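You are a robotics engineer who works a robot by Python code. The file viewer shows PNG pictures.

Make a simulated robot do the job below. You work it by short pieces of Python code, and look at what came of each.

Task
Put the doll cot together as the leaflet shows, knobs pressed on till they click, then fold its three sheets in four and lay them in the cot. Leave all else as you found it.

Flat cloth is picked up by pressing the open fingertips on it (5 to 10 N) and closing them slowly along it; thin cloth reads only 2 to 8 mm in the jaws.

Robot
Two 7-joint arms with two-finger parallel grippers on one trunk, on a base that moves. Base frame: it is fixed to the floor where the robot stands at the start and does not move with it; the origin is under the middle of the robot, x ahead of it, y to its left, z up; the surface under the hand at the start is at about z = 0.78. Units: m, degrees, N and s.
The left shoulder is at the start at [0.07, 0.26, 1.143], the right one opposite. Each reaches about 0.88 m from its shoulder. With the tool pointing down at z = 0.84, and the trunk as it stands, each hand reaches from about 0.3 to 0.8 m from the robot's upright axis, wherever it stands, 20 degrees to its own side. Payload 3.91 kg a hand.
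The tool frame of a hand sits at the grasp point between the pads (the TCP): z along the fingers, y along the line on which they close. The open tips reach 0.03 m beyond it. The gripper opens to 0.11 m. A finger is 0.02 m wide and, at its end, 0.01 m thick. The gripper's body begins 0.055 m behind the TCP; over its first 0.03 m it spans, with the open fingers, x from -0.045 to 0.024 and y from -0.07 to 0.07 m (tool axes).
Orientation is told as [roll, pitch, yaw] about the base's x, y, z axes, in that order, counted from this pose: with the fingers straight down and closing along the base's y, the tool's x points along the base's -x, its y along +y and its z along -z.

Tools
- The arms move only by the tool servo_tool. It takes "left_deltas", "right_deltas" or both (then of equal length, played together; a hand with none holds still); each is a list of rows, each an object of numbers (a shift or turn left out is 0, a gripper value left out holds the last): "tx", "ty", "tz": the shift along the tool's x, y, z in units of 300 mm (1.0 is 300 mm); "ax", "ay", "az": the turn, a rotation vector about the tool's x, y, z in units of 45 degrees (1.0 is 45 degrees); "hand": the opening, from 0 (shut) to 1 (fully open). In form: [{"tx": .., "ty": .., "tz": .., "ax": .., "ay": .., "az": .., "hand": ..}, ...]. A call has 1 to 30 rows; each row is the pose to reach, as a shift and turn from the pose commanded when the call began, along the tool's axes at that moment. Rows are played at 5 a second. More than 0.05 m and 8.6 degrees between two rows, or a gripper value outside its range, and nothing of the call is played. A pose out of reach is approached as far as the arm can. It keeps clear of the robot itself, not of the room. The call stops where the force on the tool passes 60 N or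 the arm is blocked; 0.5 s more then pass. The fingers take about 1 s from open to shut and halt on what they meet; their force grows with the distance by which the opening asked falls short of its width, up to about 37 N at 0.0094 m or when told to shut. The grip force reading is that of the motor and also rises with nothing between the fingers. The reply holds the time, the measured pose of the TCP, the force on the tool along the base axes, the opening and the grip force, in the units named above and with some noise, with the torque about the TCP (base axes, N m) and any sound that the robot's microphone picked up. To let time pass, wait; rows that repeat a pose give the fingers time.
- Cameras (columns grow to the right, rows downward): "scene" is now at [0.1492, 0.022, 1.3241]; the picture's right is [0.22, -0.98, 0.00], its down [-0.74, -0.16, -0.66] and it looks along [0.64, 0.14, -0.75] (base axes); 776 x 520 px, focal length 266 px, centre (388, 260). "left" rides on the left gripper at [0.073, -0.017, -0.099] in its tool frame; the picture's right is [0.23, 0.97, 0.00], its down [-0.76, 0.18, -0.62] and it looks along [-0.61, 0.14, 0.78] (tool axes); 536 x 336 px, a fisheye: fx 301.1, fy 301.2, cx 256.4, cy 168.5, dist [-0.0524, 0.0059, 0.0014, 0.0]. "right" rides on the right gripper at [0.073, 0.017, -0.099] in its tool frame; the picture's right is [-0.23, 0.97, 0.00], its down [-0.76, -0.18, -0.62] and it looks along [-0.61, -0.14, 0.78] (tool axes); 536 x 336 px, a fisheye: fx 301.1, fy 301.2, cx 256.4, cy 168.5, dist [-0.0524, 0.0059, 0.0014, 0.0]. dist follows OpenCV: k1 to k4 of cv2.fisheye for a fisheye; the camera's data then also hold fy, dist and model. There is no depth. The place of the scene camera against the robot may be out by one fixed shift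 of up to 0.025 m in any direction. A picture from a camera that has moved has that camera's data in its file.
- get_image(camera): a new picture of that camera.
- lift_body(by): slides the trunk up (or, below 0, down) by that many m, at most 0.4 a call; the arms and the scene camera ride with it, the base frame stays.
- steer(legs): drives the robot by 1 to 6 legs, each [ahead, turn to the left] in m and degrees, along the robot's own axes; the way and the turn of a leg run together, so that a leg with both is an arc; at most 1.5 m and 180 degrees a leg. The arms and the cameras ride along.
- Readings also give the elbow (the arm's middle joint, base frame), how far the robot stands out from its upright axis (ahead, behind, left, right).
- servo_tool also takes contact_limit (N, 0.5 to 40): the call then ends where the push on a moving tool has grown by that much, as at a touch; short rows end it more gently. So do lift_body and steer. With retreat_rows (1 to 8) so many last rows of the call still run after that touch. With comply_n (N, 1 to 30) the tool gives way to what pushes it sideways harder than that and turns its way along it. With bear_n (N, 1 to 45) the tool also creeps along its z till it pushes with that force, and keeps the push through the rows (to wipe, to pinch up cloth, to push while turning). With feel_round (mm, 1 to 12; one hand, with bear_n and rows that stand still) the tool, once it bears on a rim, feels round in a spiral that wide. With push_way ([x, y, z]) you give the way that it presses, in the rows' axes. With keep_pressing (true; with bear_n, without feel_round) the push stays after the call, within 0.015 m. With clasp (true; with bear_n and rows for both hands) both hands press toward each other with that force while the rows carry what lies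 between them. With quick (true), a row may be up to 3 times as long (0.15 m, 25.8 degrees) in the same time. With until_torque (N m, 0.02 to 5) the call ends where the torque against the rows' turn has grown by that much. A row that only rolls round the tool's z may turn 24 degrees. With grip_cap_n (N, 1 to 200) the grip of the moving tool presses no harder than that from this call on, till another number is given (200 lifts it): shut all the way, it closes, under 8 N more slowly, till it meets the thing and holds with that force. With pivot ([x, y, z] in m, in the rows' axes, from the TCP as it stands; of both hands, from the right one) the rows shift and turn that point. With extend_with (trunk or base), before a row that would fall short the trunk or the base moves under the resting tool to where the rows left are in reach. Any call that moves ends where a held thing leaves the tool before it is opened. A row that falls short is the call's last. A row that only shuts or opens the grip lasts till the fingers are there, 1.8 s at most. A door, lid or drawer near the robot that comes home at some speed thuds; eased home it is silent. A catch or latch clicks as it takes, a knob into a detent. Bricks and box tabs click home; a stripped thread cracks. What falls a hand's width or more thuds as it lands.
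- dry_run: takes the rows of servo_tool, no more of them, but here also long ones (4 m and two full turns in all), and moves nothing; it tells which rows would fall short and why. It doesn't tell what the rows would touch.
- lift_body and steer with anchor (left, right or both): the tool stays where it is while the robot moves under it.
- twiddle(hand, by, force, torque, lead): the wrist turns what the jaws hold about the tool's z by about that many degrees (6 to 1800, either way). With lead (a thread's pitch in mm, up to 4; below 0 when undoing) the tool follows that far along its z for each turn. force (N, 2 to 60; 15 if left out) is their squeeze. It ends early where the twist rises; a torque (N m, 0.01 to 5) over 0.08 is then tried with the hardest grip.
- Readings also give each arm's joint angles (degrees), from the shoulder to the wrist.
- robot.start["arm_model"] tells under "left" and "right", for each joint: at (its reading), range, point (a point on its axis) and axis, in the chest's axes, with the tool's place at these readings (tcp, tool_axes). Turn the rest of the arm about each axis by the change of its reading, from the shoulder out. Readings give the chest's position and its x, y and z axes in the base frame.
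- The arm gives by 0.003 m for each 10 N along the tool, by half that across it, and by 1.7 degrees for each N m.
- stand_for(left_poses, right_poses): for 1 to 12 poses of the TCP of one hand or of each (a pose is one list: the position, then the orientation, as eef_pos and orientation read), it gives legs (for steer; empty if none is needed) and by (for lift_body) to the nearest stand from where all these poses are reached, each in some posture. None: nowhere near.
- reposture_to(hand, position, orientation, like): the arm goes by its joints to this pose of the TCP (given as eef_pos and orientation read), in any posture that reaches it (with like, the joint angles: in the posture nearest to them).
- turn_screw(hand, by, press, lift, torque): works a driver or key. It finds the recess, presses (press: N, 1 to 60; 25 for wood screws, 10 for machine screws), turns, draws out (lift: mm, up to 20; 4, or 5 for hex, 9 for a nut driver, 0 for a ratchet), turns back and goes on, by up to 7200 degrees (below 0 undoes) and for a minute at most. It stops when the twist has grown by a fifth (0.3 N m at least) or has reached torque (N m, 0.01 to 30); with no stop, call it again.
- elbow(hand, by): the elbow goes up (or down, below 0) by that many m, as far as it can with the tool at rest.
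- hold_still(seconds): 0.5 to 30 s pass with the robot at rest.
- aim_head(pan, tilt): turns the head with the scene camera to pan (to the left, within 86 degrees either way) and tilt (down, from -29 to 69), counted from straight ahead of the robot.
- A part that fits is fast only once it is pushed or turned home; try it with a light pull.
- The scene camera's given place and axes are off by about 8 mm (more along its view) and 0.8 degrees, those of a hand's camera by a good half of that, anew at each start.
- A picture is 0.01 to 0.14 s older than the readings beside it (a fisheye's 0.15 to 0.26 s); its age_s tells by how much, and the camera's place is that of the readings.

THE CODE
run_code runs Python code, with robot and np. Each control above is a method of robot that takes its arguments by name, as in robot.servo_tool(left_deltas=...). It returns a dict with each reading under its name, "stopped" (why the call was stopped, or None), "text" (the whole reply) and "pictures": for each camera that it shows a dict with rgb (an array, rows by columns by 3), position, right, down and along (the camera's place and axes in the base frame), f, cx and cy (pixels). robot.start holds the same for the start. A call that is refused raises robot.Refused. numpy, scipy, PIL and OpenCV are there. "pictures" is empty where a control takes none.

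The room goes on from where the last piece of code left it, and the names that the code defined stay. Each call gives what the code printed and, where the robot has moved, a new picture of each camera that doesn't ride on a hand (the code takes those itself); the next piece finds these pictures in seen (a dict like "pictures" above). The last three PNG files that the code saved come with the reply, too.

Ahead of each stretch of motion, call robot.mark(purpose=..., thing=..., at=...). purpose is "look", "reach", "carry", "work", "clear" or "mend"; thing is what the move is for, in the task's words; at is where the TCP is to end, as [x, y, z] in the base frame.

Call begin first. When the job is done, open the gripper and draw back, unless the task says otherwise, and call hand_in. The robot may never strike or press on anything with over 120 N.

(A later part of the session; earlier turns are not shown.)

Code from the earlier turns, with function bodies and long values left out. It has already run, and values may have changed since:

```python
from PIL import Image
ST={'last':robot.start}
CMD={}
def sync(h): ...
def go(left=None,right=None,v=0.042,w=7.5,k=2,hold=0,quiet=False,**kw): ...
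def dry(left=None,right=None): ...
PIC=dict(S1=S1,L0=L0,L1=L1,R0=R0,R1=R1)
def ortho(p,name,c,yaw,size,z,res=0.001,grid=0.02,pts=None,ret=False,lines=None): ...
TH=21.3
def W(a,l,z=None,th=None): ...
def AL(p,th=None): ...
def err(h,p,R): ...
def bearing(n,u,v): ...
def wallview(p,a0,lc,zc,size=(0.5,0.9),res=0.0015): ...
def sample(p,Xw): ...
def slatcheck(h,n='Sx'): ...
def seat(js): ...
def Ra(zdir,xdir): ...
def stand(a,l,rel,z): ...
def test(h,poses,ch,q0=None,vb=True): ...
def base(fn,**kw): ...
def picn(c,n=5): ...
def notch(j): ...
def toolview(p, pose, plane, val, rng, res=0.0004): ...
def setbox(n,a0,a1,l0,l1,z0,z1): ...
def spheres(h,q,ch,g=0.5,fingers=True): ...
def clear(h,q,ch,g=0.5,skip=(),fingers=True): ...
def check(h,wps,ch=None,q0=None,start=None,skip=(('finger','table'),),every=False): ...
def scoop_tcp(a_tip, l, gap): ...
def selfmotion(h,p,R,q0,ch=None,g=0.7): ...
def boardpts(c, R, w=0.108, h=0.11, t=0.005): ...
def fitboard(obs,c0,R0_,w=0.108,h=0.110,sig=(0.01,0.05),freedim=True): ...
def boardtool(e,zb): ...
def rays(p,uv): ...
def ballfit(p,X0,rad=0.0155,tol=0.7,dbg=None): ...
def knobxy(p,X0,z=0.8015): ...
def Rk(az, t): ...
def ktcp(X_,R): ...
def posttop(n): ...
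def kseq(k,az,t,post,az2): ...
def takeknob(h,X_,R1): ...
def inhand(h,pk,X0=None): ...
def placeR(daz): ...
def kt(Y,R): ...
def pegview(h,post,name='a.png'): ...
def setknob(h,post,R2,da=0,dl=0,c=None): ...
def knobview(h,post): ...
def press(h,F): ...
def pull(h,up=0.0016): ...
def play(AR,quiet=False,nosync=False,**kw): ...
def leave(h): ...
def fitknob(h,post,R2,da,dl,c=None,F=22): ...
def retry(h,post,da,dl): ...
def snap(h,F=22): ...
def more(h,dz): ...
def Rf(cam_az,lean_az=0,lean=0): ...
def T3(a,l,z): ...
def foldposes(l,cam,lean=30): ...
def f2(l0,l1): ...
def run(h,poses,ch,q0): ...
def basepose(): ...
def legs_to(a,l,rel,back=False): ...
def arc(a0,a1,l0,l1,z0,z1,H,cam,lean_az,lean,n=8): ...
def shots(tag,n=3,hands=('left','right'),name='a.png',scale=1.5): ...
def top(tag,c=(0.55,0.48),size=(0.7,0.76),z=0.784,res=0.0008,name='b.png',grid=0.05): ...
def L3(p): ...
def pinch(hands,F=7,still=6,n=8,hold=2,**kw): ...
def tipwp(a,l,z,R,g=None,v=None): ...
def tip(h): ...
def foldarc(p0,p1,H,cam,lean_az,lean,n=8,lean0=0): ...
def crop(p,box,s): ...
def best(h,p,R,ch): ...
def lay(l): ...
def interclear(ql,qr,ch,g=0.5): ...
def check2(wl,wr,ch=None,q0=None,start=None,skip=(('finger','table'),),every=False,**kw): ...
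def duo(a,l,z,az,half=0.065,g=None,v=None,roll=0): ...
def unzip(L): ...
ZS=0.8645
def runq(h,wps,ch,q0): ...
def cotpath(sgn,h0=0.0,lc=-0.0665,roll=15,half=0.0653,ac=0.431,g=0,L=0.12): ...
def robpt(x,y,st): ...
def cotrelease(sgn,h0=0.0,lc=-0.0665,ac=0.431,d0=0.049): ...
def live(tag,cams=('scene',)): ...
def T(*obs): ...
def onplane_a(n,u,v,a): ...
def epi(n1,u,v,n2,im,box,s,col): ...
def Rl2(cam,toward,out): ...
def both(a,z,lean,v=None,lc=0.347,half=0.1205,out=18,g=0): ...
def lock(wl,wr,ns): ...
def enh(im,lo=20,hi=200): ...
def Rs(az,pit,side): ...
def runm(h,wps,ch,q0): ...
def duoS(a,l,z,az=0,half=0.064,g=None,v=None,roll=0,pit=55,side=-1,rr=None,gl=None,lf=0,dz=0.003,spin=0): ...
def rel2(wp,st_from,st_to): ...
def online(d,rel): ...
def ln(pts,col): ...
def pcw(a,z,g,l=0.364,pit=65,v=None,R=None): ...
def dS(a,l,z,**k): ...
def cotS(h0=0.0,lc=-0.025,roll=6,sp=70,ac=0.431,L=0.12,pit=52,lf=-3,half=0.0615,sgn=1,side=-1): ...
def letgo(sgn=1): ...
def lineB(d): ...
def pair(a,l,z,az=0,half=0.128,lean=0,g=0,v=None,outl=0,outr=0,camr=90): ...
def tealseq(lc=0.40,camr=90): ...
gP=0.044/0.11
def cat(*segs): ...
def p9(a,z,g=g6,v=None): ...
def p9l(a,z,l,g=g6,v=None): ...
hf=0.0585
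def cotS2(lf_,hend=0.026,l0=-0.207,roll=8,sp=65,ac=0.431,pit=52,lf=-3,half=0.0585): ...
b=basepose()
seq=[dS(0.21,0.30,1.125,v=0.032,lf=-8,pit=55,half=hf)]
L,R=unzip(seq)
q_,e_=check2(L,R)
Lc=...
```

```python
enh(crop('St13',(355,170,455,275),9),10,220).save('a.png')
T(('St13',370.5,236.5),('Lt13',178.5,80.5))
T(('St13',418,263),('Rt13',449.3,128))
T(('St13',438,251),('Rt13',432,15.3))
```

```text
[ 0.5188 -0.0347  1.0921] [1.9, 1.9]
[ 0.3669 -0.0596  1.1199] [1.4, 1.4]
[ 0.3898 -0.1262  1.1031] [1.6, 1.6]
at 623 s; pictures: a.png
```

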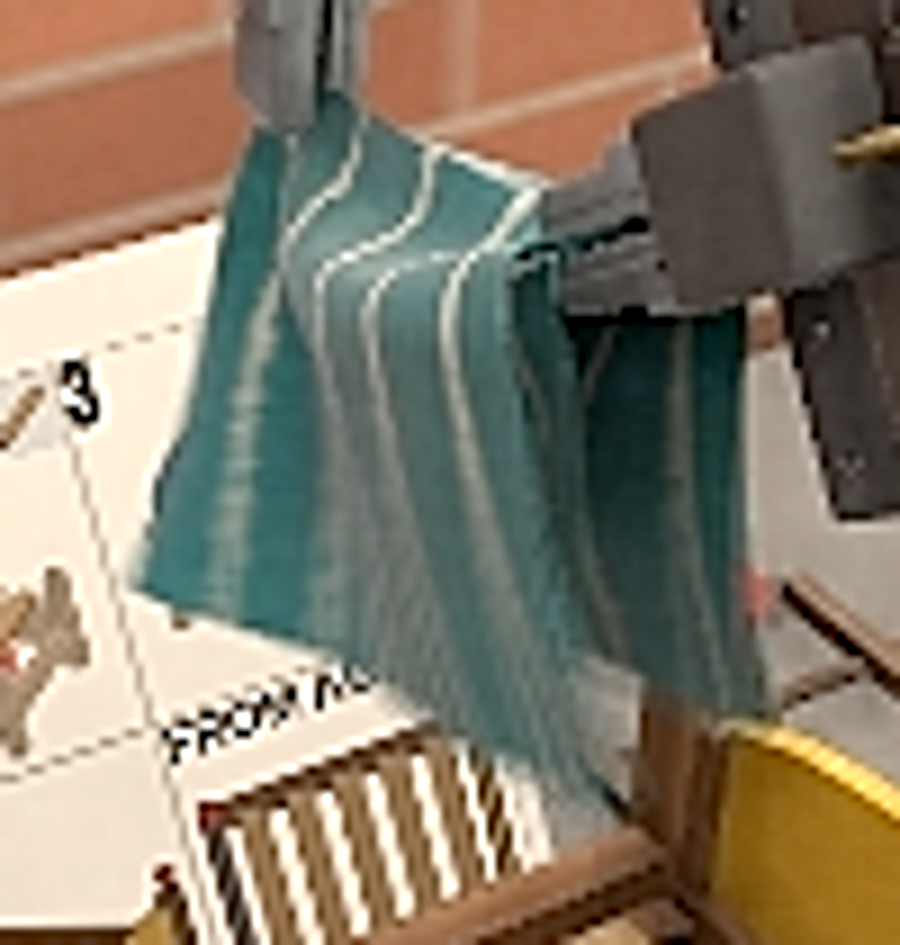

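```python
def cotS2(lf_,hend=0.026,l0=-0.207,roll=8,sp=65,ac=0.431,pit=52,lf=-3,half=0.0585,dz=0.001,lead=0.0):
    pts=[(l0+0.002,0.165,0,0.035),(l0,0.140,0,0.02),(l0+0.018,0.116,0,0.014),((l0+lf_)/2-0.02,0.097,0.15,0.016),(lf_-0.06,0.07+(hend-0.026)*0.5,0.5,0.016),(lf_-0.02,hend+0.014,0.85,0.014),(lf_,hend,1,0.011)]
    out=[]
    for l_,h,r,v in pts:
        wl,wr=duoS(ac,l_,ZS+h,0,half=half,g=0,v=v,roll=roll*r,rr=0,spin=-sp*r,pit=pit,side=-1,lf=lf,dz=dz+(0.005-dz)*r)
        wr=(wr[0]+T3(0,lead*r,0),)+wr[1:]
        out.append((wl,wr))
    return out
Lc,Rc=unzip(cotS2(-0.008,half=0.0595)); check2(Lc,Rc,skip=(('finger','cot'),))
go(left=Lc[:1],right=Rc[:1],quiet=True,k=3)
print(tip('left'),tip('right'),ST['last']['left_wrist_force'],ST['last']['right_wrist_force'])
shots('t14',3)
PIC['St14']=picn('scene',8); enh(crop('St14',(370,200,500,330),7),10,220).save('b.png')
```

```text
26 rows; inter (0.048, 'block', 'finger') ik {'left': 0.0, 'right': 0.0} clear {'left': (0.049, 'cam', 'FL'), 'right': (0.034, 'house', 'NR')}
  end [  94.   38. -113.  108.  -64.  -10.   34.] [ 64.   7. -99. 107. -23. -52. -63.]
[ 0.4905 -0.207   1.0287] [ 0.3729 -0.2062  1.029 ] [-3.0, -1.4, -0.9] [2.5, 0.9, 1.0]
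at 626 s; pictures: scene, a.png, b.png
```

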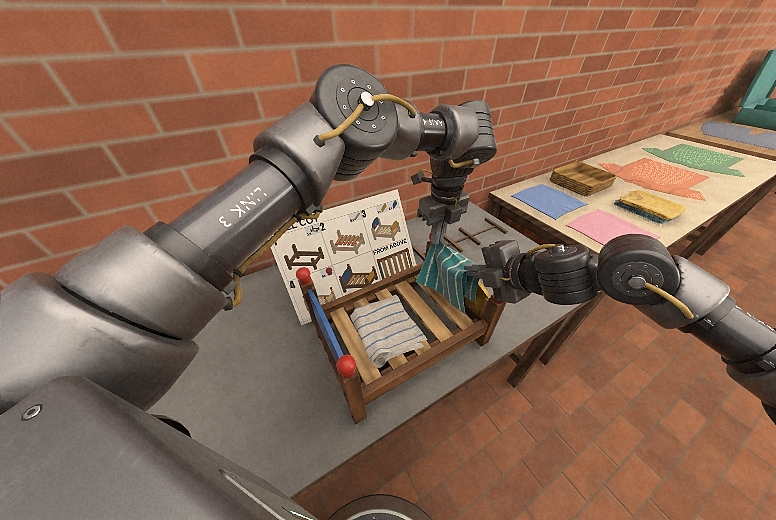

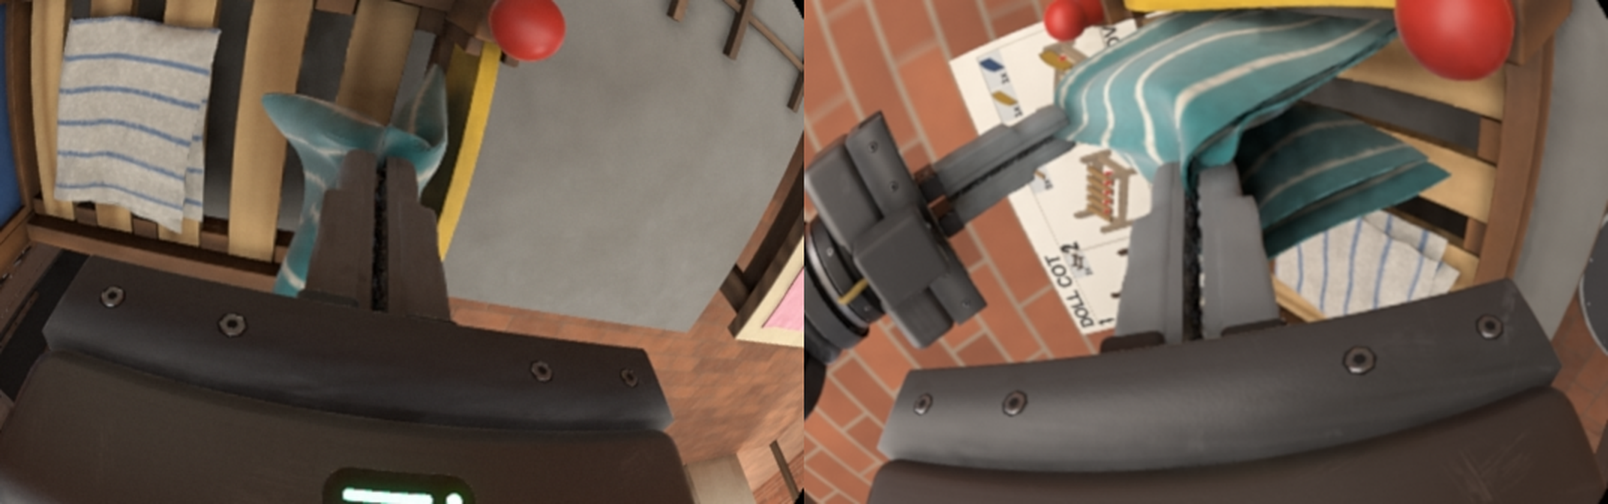

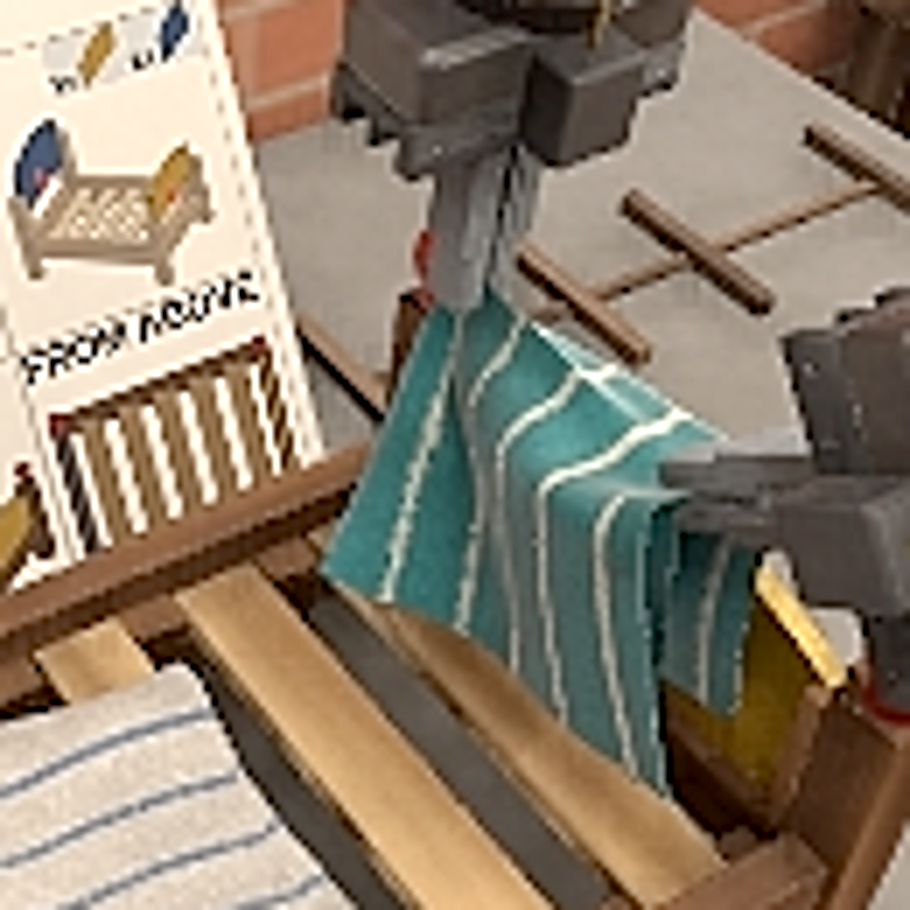

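```python
Lc,Rc=unzip(cotS2(-0.008,half=0.0585))
go(left=Lc[1:5],right=Rc[1:5],quiet=True)
print(tip('left'),tip('right'),ST['last']['left_wrist_force'],ST['last']['right_wrist_force'])
shots('t15',3)
PIC['St15']=picn('scene',8); enh(crop('St15',(340,240,490,380),7),10,220).save('b.png')
```

```text
[ 0.4897 -0.0695  0.9341] [ 0.3733 -0.0691  0.9363] [-1.5, -0.5, -0.1] [0.8, 0.0, 0.6]
at 629 s; pictures: scene, a.png, b.png
```

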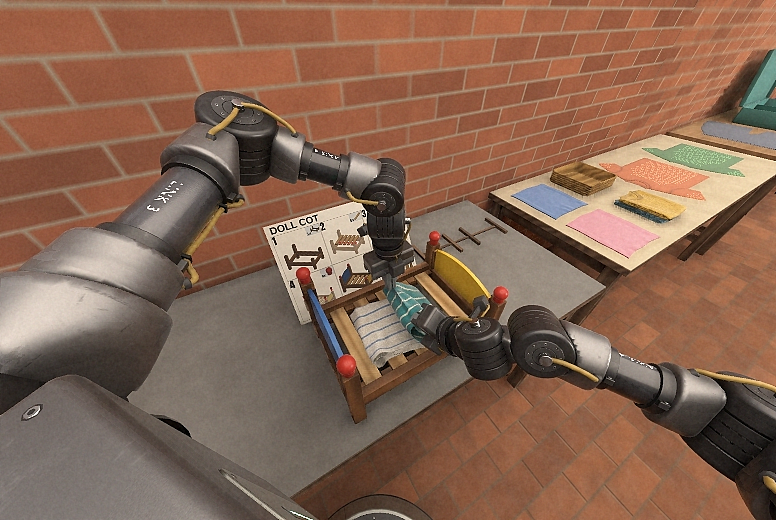

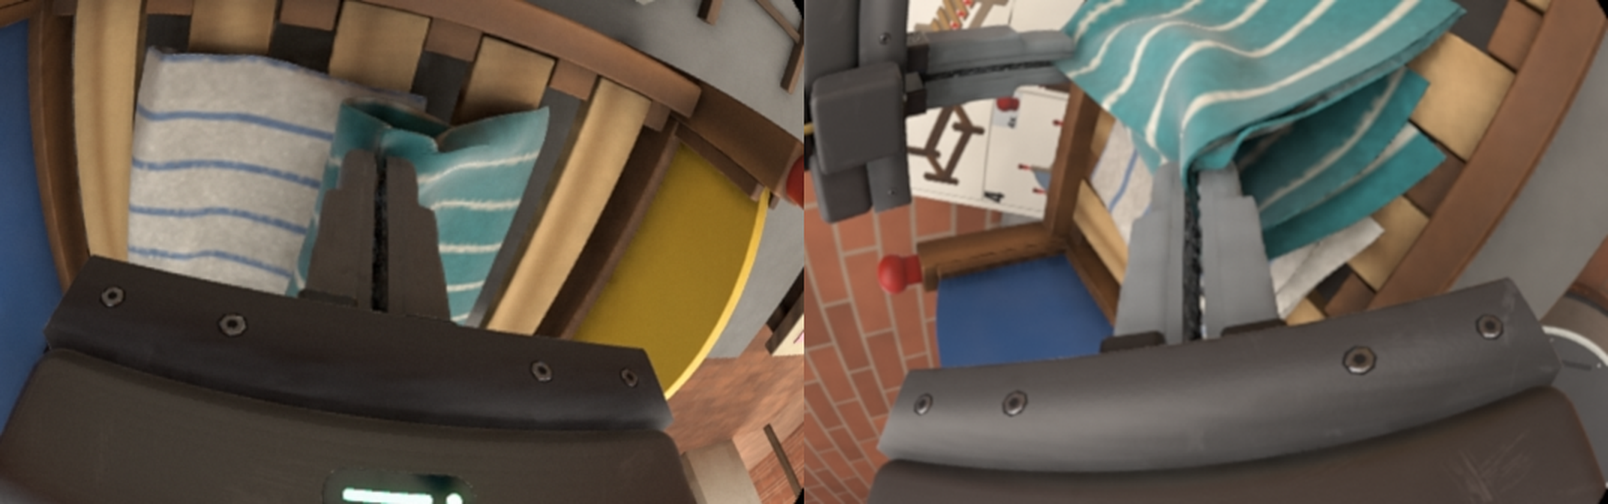

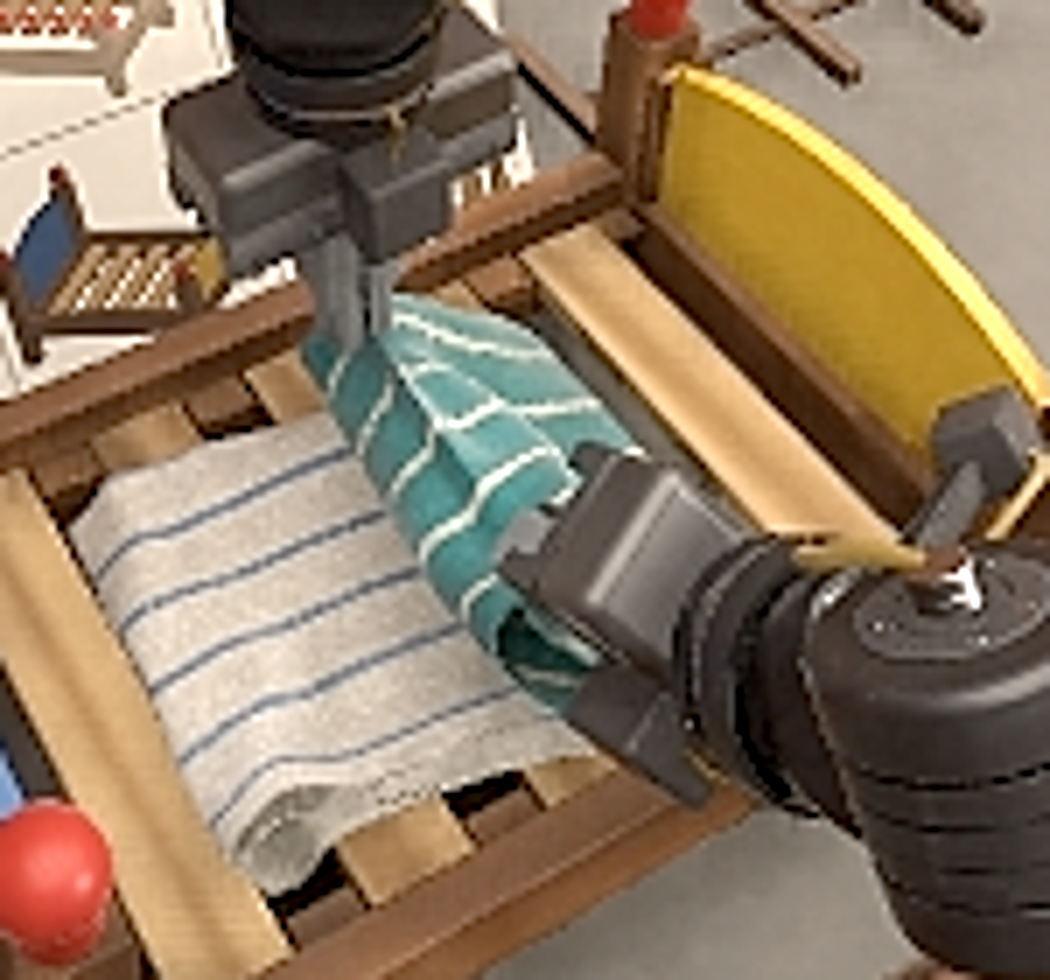

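```python
Lc,Rc=unzip(cotS2(-0.004,half=0.0585,hend=0.027))
go(left=Lc[5:],right=Rc[5:],quiet=True)
print(tip('left'),tip('right'),ST['last']['left_wrist_force'],ST['last']['right_wrist_force'])
shots('t16',3)
top('t16',c=(0.43,-0.06),size=(0.4,0.56),z=ZS+0.008,res=0.0006)
```

```text
[ 0.4899 -0.0057  0.8915] [ 0.3739 -0.0049  0.8958] [-1.6, -0.3, -0.2] [1.0, -0.1, 0.6]
at 632 s; pictures: scene, a.png, b.png
```

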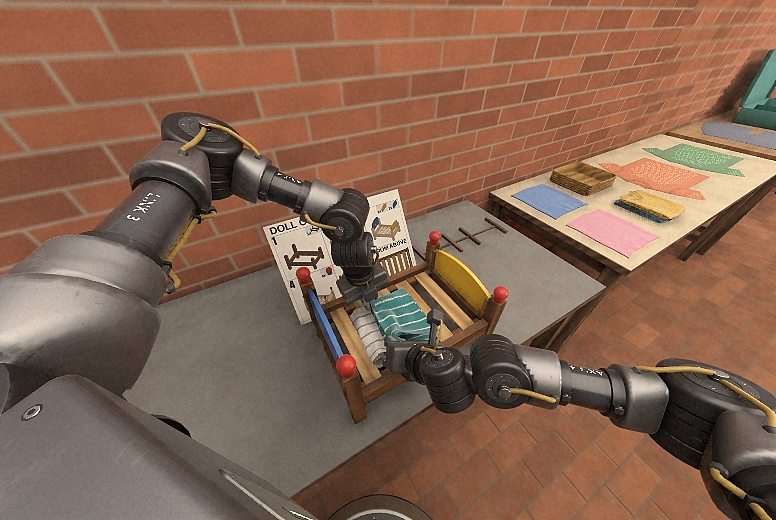

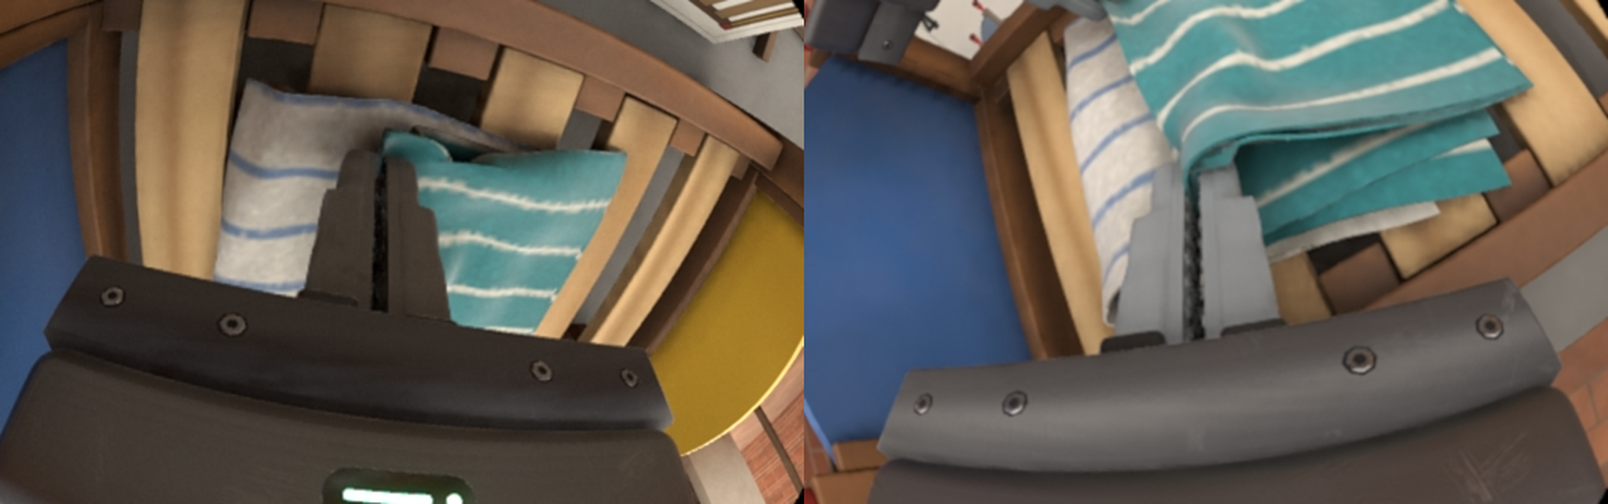

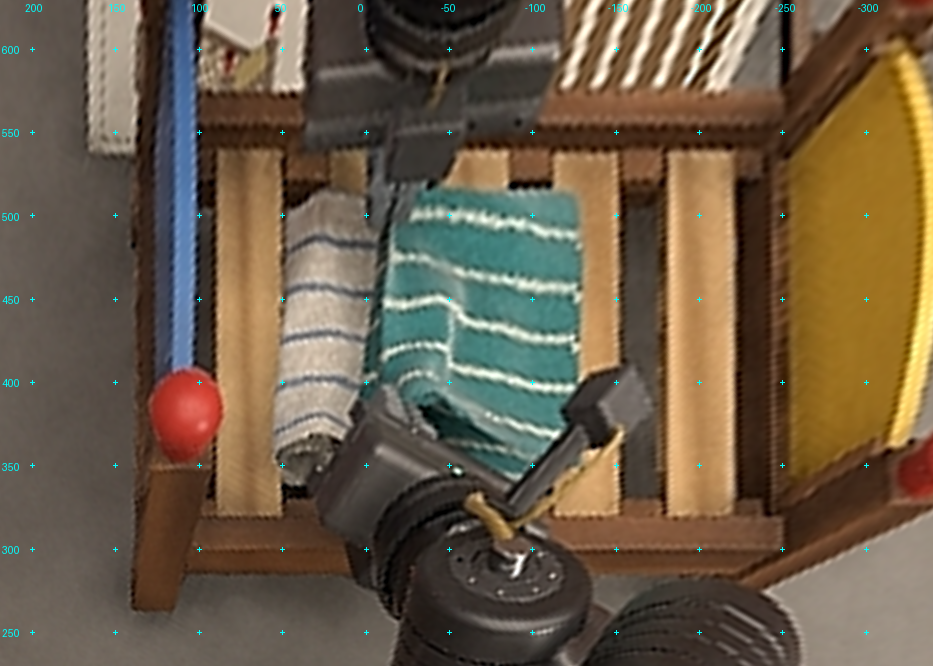

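```python
wl,wr=letgo(); check2(wl,wr,skip=(('finger','cot'),))
robot.mark(purpose='clear',thing='teal sheet',at=L3(wr[-1][0]))
play(lock(wl,wr,[2,2,3,3,2,3]))
top('t17',c=(0.43,-0.06),size=(0.4,0.56),z=ZS+0.012,res=0.0006)
shots('t17',3)
```

```text
6 rows; inter (0.088, 'block', 'finger') ik {'left': 0.0, 'right': 0.0} clear {'left': (0.038, 'house', 'blue'), 'right': (0.044, 'block', 'cot')}
  end [ 105.   40. -114.  115.  -68.   -3.   40.] [ 72.  15. -90. 123. -47. -52. -42.]
t 635.3 stopped: None base [-0.115, 0.2466, -33.9] chest z 1.2596
  left [0.4528, 0.1836, 0.9914] [8.0, 2.7, -158.2] F [-0.5, 0.1, -0.4] T [-0.02, -0.07, 0.02] w 0.0281 gf 0.1 q [108.7, 38.1, -121.0, 115.3, -62.3, -2.0, 40.1] el [0.459, 0.427, 1.345]
  right [0.2908, 0.0643, 0.9893] [-28.8, 45.4, 163.6] F [-0.5, -0.1, 0.5] T [0.0, 0.05, 0.05] w 0.0097 gf 0.1 q [75.4, 14.6, -95.2, 122.8, -41.3, -51.6, -41.1] el [0.06, -0.266, 1.163]
  >> left joints allow a turn about the tool's z of: [210.0, -130.0] | right joints allow a turn about the tool's z of: [220.0, -140.0]
at 635 s; pictures: scene, b.png, a.png
```

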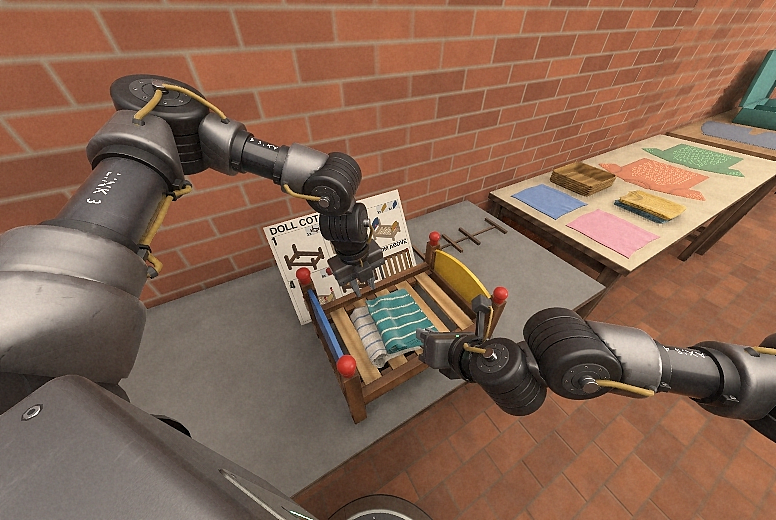

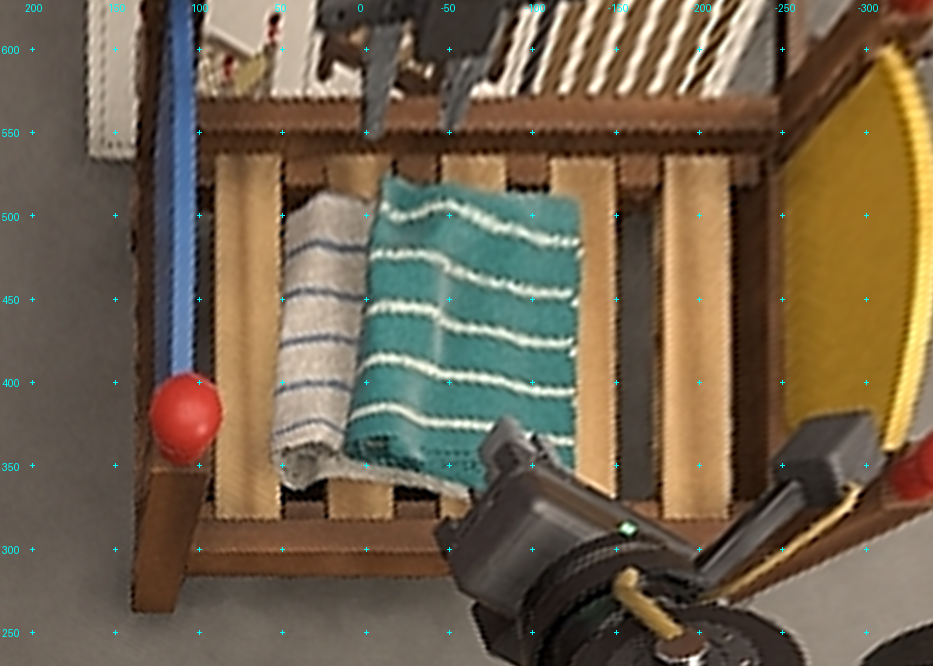

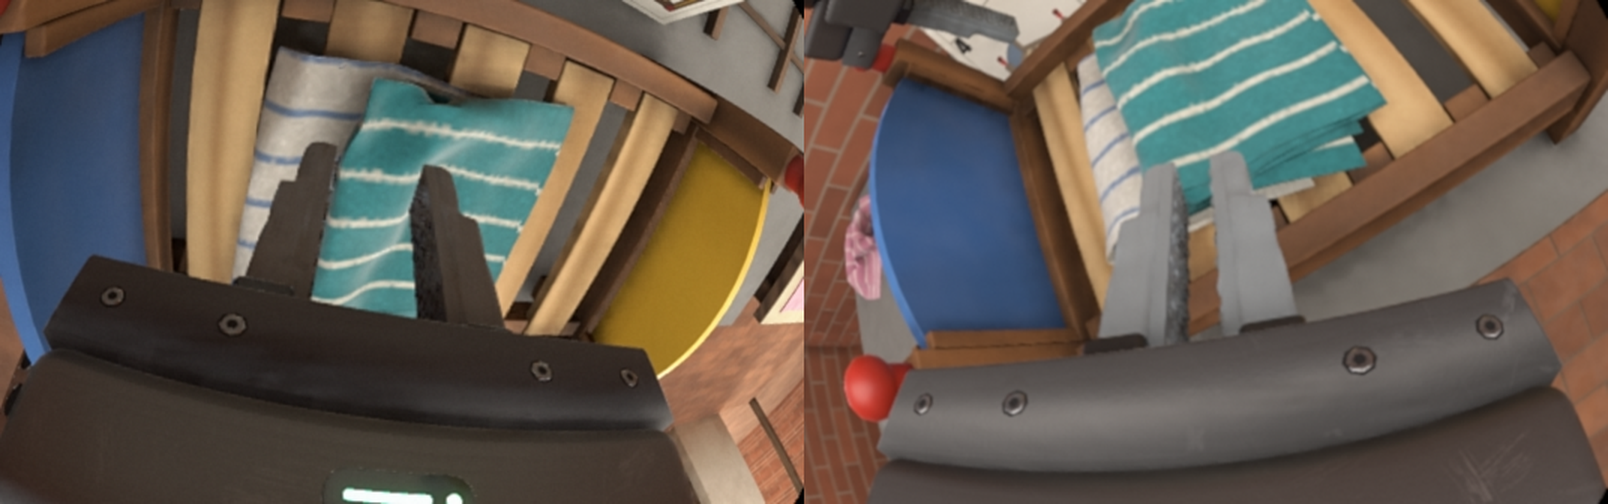

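```python
i1=ortho(picn('right',5),None,W(0.41,-0.05),TH,(0.26,0.26),ZS+0.006,res=0.0004,grid=0.02)
i2=ortho(picn('left',5),None,W(0.43,-0.05),TH,(0.26,0.26),ZS+0.01,res=0.0004,grid=0.02)
Image.fromarray(np.hstack([np.array(i1),np.array(i2)])).save('a.png')
enh(crop('St17',(330,270,460,380),9),10,220).save('b.png')
```

```text
at 635 s; pictures: a.png, b.png
```

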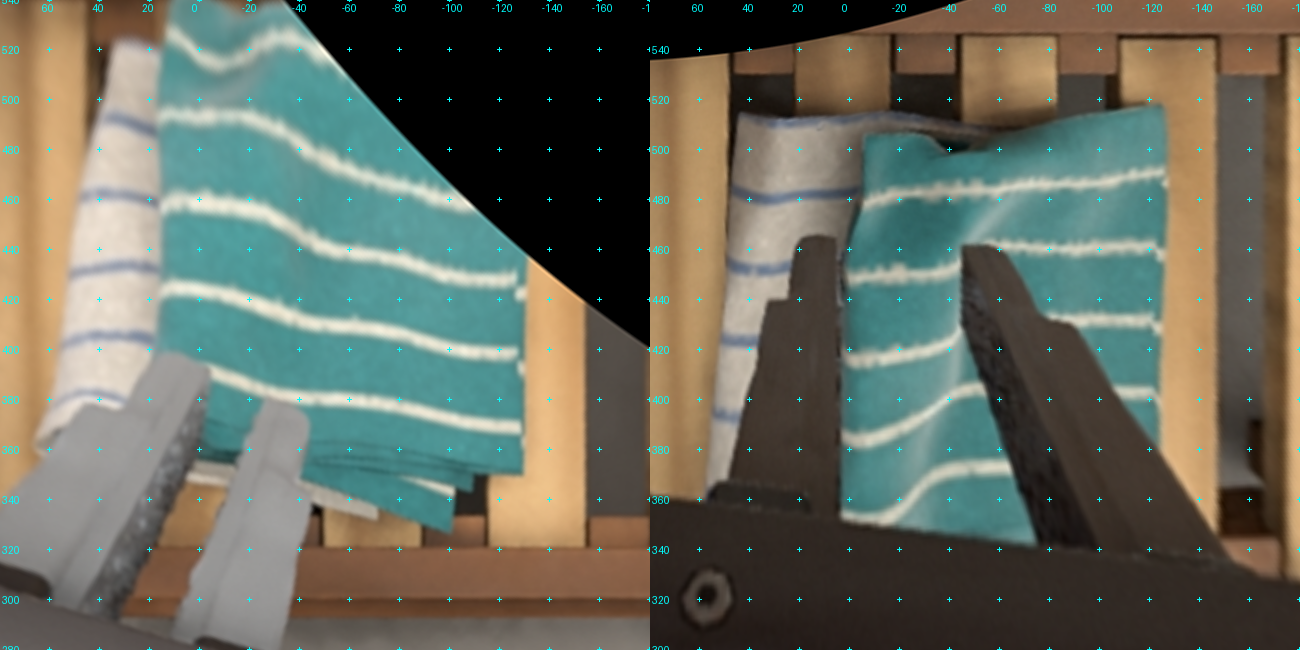

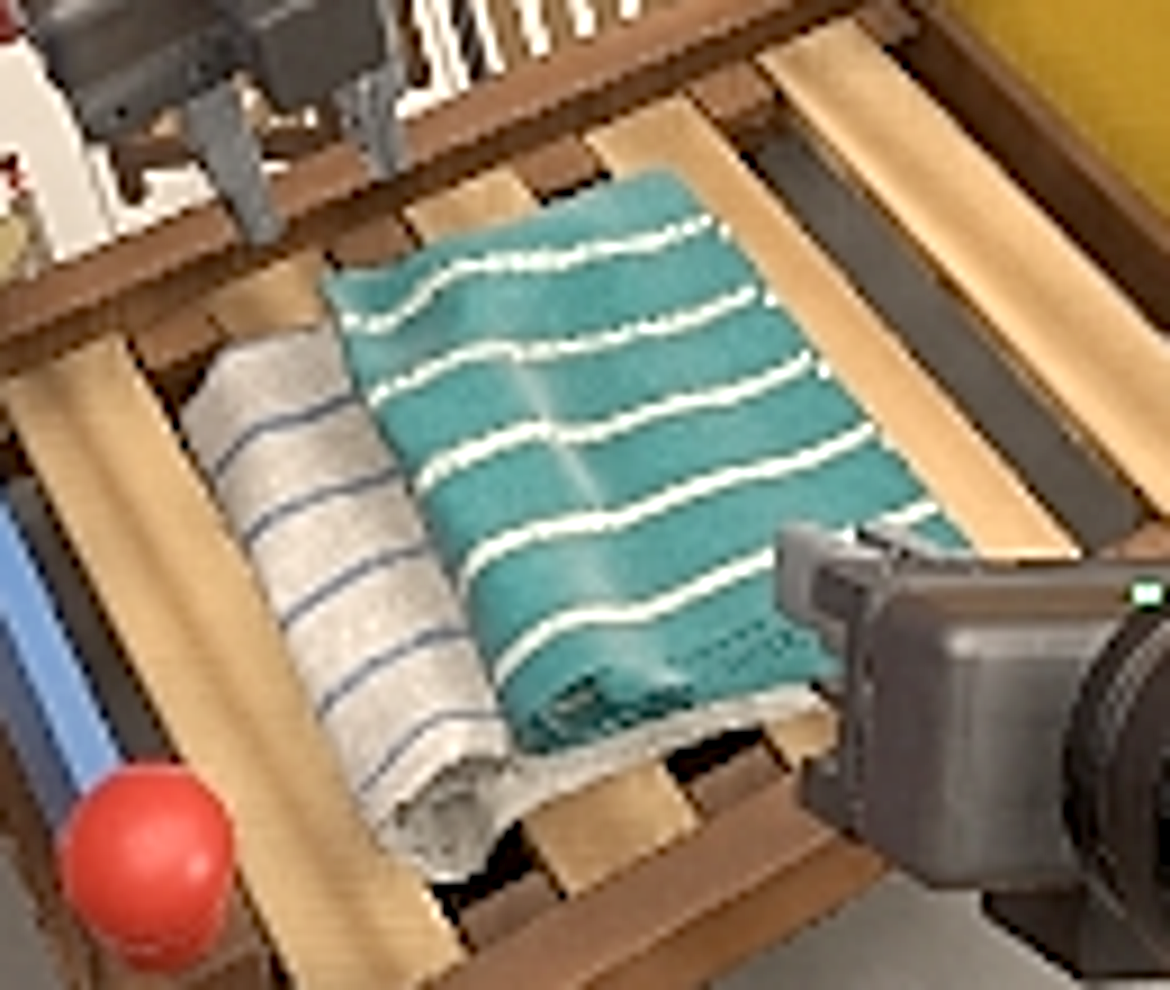

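```python
i1=ortho(PIC['Lt0'],None,W(0.745,0.72),TH,(0.32,0.26),0.79,res=0.00035,grid=0.02)
i2=ortho(PIC['St0'],None,W(0.745,0.72),TH,(0.32,0.26),0.79,res=0.00035,grid=0.02)
Image.fromarray(np.hstack([np.array(i1),np.array(i2)])).save('a.png')
a1=enh(crop('Lt0',(350,70,475,175),7),20,220); a2=enh(crop('St12',(188,218,255,275),12),20,220)
im=Image.new('RGB',(a1.width+a2.width,max(a1.height,a2.height)));im.paste(a1,(0,0));im.paste(a2,(a1.width,0));im.save('b.png')
```

```text
at 635 s; pictures: a.png, b.png
```

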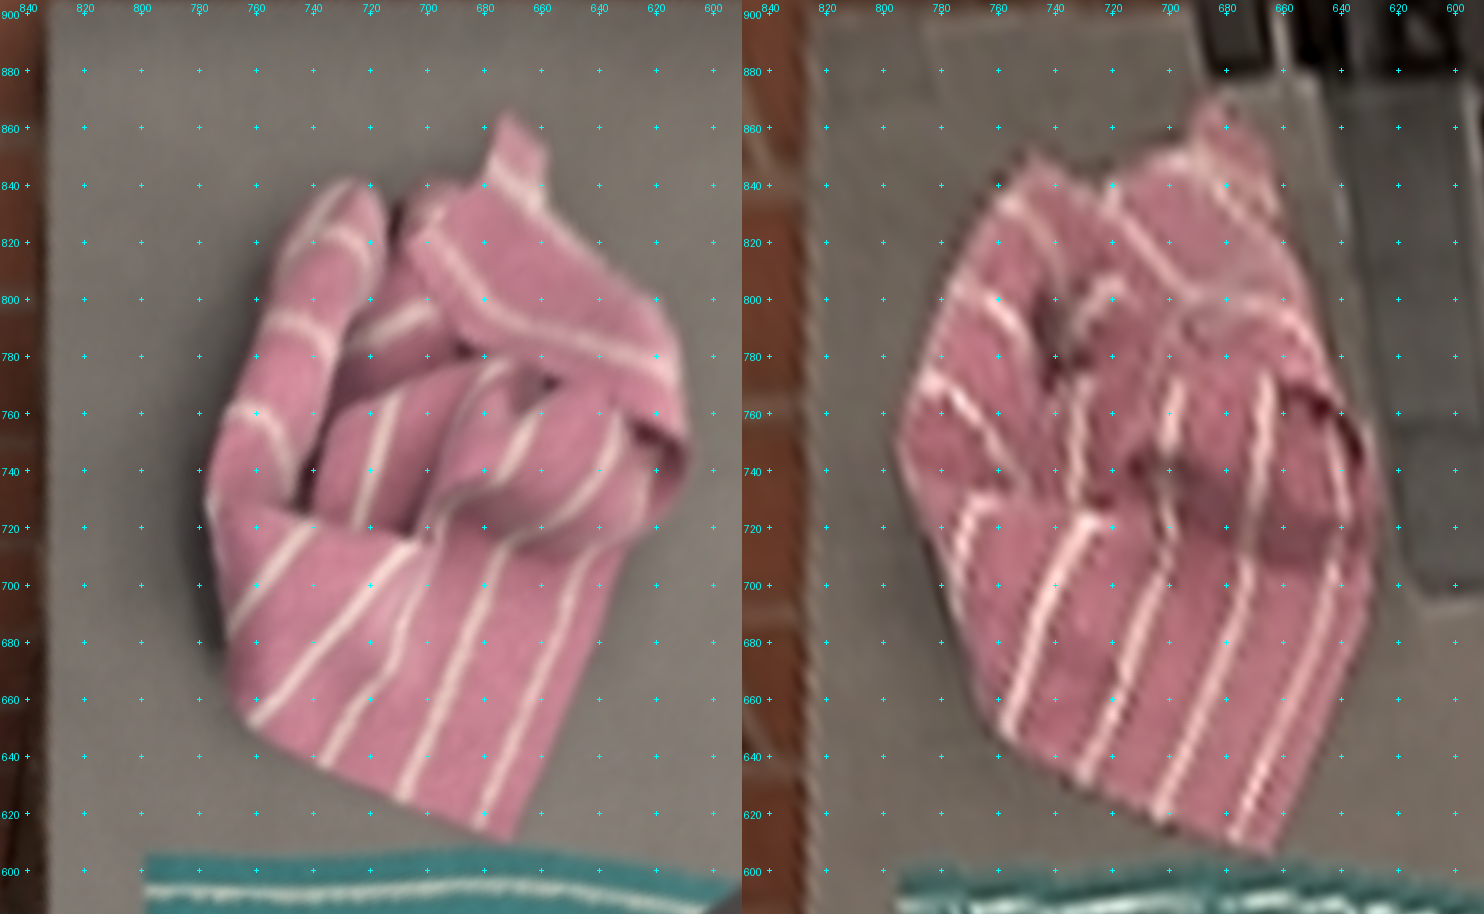

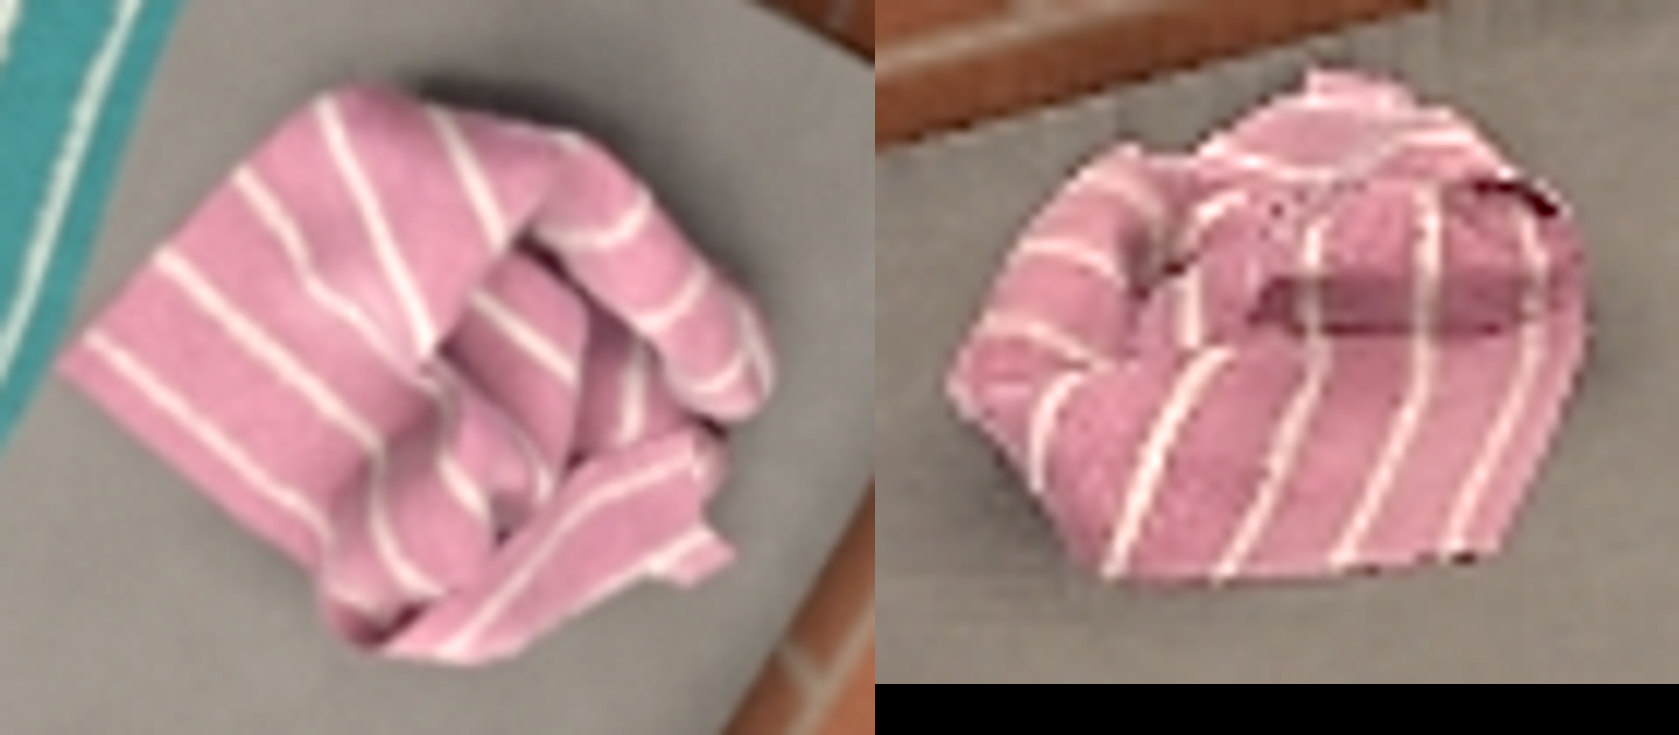

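```python
for h in('left','right'): sync(h)
b=basepose(); print(b)
Cb=(b[0]-0.255*np.cos(np.radians(b[2])),b[1]-0.255*np.sin(np.radians(b[2])),7.0)
P_=(Cb[0]+0.205*np.cos(np.radians(7)),Cb[1]+0.205*np.sin(np.radians(7)),7.0); print(np.round(Cb,3),np.round(P_,3))
RPk=Rf(-23,180,0)
preL=tipwp(0.58,0.69,1.10,Rf(-23,180,8),gP); preR=tipwp(0.50,0.40,1.14,Rk(50,60),gP)
wl=[rel2(preL,P_,b)]; wr=[rel2(preR,P_,b)]
print(AL(wl[0][0]).round(3),AL(wr[0][0]).round(3))
q_,e_=check2(wl,wr)
worst=(9,)
sts=[(b[0]+(Cb[0]-b[0])*t,b[1]+(Cb[1]-b[1])*t,b[2]) for t in np.linspace(0,1,6)]+[(Cb[0],Cb[1],r_) for r_ in np.linspace(b[2],7,14)]+[(Cb[0]+(P_[0]-Cb[0])*t,Cb[1]+(P_[1]-Cb[1])*t,7) for t in np.linspace(0,1,6)]
for s_ in sts:
    ch=stand(*s_,1.26); worst=min(worst,clear('left',q_['left'],ch),clear('right',q_['right'],ch))
print(worst)
ch=stand(*P_,1.26)
print(runm('left',[preL,tipwp(0.636,0.689,0.782,RPk),tipwp(0.58,0.68,1.0,RPk),tipwp(0.5,0.62,1.28,Rf(-50,180,10)),tipwp(0.5,0.62,1.28,Rf(-90,180,10))],ch,q_['left']))
print(runm('right',[preR,tipwp(0.49,0.55,1.03,Rk(80,80)),tipwp(0.52,0.38,1.2,Rk(90,20))],ch,q_['right']))
```

```text
[ -0.0176   0.2715 -55.2   ]
[-0.163  0.481  7.   ] [0.04  0.506 7.   ]
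[ 0.395 -0.116  1.13 ] [ 0.078 -0.179  1.155]
14 rows; inter (0.133, 'block', 'finger') ik {'left': 0.0, 'right': 0.056} clear {'left': (0.06, 'house', 'blue'), 'right': (0.087, 'finger', 'cot')}
  end [ 122.   15. -115.   98.  -67.   20.  -37.] [ 136.   53. -146.  143.   -6.  -22.  -69.]
(0.065, 'finger', 'NL')
(0, 10, array([ 146.7747,    7.774 , -111.274 ,   99.4071,  -66.2912,   43.4052,
        -94.3553]))
(55, 1, array([ 131.9879,   41.047 , -106.3531,  116.6508,  -63.4287,   34.696 ,
        -87.6823]))
at 635 s; pictures: none, as the robot has not moved
```

```python
ch=stand(*P_,1.26); qR=ST['last']['right_joint angles']
for (a_,l_) in ((0.50,0.62),(0.55,0.62),(0.55,0.70),(0.60,0.62)):
    ol=runm('left',[preL,tipwp(0.636,0.689,0.782,RPk),tipwp(0.58,0.68,1.0,RPk),tipwp(a_,l_,1.27,Rf(-50,180,15)),tipwp(a_,l_,1.27,Rf(-110,180,15))],ch,q_['left'])
    s=f'{a_,l_} L{ol[:2]}'
    for az in (45,60,75,90):
        for pit in (70,90):
            Rr=Rk(az,pit); d=np.array([np.cos(np.radians(az)),np.sin(np.radians(az))])
            seq=[tipwp(0.5,0.40,1.12,Rk(40,30)),tipwp(a_-0.12*d[0],l_-0.12*d[1],1.05,Rr),tipwp(a_-0.02*d[0],l_-0.02*d[1],1.02,Rr),tipwp(a_,l_-0.24,1.2,Rk(90,15))]
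            o=runm('right',seq,ch,[100,10,-110,110,-60,0,-50]); s+=f' {az}/{pit}{o[:2]}'
    print(s)
```

```text
(0.5, 0.62) L(0, 10) 45/70(87, 1) 45/90(87, 1) 60/70(58, 1) 60/90(62, 1) 75/70(19, 1) 75/90(29, 1) 90/70(0, 1) 90/90(6, 1)
(0.55, 0.62) L(0, 10) 45/70(54, 1) 45/90(61, 1) 60/70(26, 1) 60/90(38, 1) 75/70(2, 1) 75/90(11, 1) 90/70(0, 1) 90/90(0, 1)
(0.55, 0.7) L(0, 9) 45/70(29, 1) 45/90(296, 1) 60/70(11, 1) 60/90(27, 1) 75/70(0, 1) 75/90(7, 1) 90/70(0, 1) 90/90(0, 1)
(0.6, 0.62) L(0, 10) 45/70(20, 1) 45/90(38, 1) 60/70(4, 1) 60/90(15, 1) 75/70(0, 1) 75/90(1, 1) 90/70(0, 1) 90/90(0, 1)
at 635 s; pictures: none, as the robot has not moved
```

```python
preR=tipwp(0.53,0.42,1.13,Rk(80,40),gP)
wl=[(CMD['left'][0]+T3(0,-0.01,0.08),CMD['left'][1],0.3),rel2(preL,P_,b)]; wr=[(CMD['right'][0]+T3(-0.005,0,0.08),CMD['right'][1],0.2),rel2(preR,P_,b)]
print(AL(wl[-1][0]).round(3),AL(wr[-1][0]).round(3))
q_,e_=check2(wl,wr)
worst=(9,)
for s_ in sts:
    ch=stand(*s_,1.26); worst=min(worst,clear('left',q_['left'],ch),clear('right',q_['right'],ch))
print(worst); dry(wl,wr)
```

```text
[ 0.395 -0.116  1.13 ] [ 0.116 -0.208  1.153]
16 rows; inter (0.132, 'block', 'finger') ik {'left': 0.0, 'right': 0.0} clear {'left': (0.061, 'house', 'FL'), 'right': (0.09, 'finger', 'cot')}
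  end [ 122.   14. -116.   98.  -67.   20.  -37.] [102.  52. -84. 127. -57.  11. -79.]
(0.065, 'finger', 'NL')
16 rows: every row is in reach
at 635 s; pictures: scene
```

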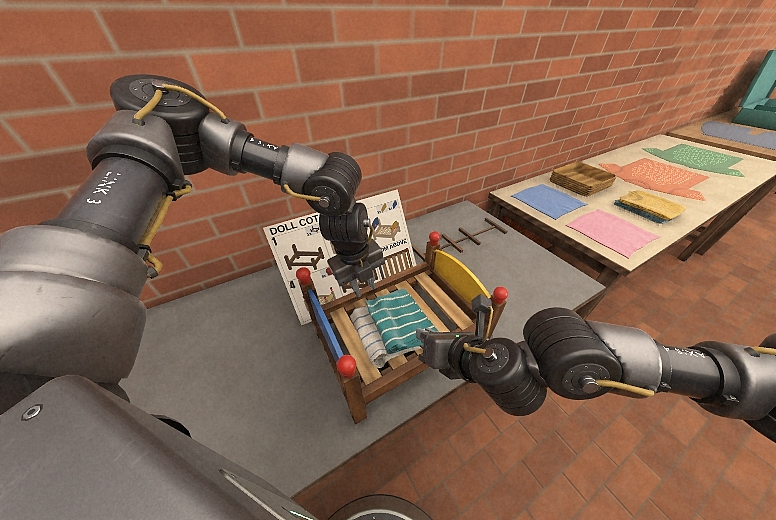

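```python
robot.mark(purpose='clear',thing='teal sheet',at=L3(wl[-1][0]))
go(left=wl,right=wr,quiet=True)
PIC['St18']=picn('scene',10); enh(crop('St18',(310,240,510,400),6),10,230).save('c.png')
robot.mark(purpose='reach',thing='pink sheet',at=L3(tipwp(0.636,0.689,0.782,RPk)[0]))
base('steer',legs=[[-0.255,0],[0,round(6.0-b[2],1)],[0.205,0]])
print(basepose(),tip('left'),tip('right'))
r=robot.aim_head(pan=5,tilt=42); ST['last']=r
top('p0',c=(0.68,0.62),size=(0.5,0.56),z=0.782,res=0.0006)
shots('p0',4)
```

```text
t 645.5 stopped: None base [-0.1489, 0.4891, 27.2] chest z 1.2591
  left [0.2913, 0.8441, 1.1278] [-3.2, 7.3, 177.1] F [0.0, -0.1, -0.1] T [0.02, -0.01, 0.02] w 0.0429 gf 0.1 q [123.5, 13.7, -118.2, 99.1, -63.8, 21.2, -35.6] el [0.053, 0.95, 1.453]
  right [0.3465, 0.5579, 1.1529] [-0.1, 39.9, -79.3] F [0.5, -0.7, 0.4] T [0.02, 0.06, 0.11] w 0.0449 gf 0.0 q [102.2, 51.4, -84.1, 126.5, -57.2, 11.0, -79.4] el [0.388, 0.155, 1.317]
[0.0389 0.5098 5.9   ] [0.5822 0.6806 1.0981] [0.529  0.4128 1.1299]
at 647 s; pictures: scene, c.png, b.png, a.png
```

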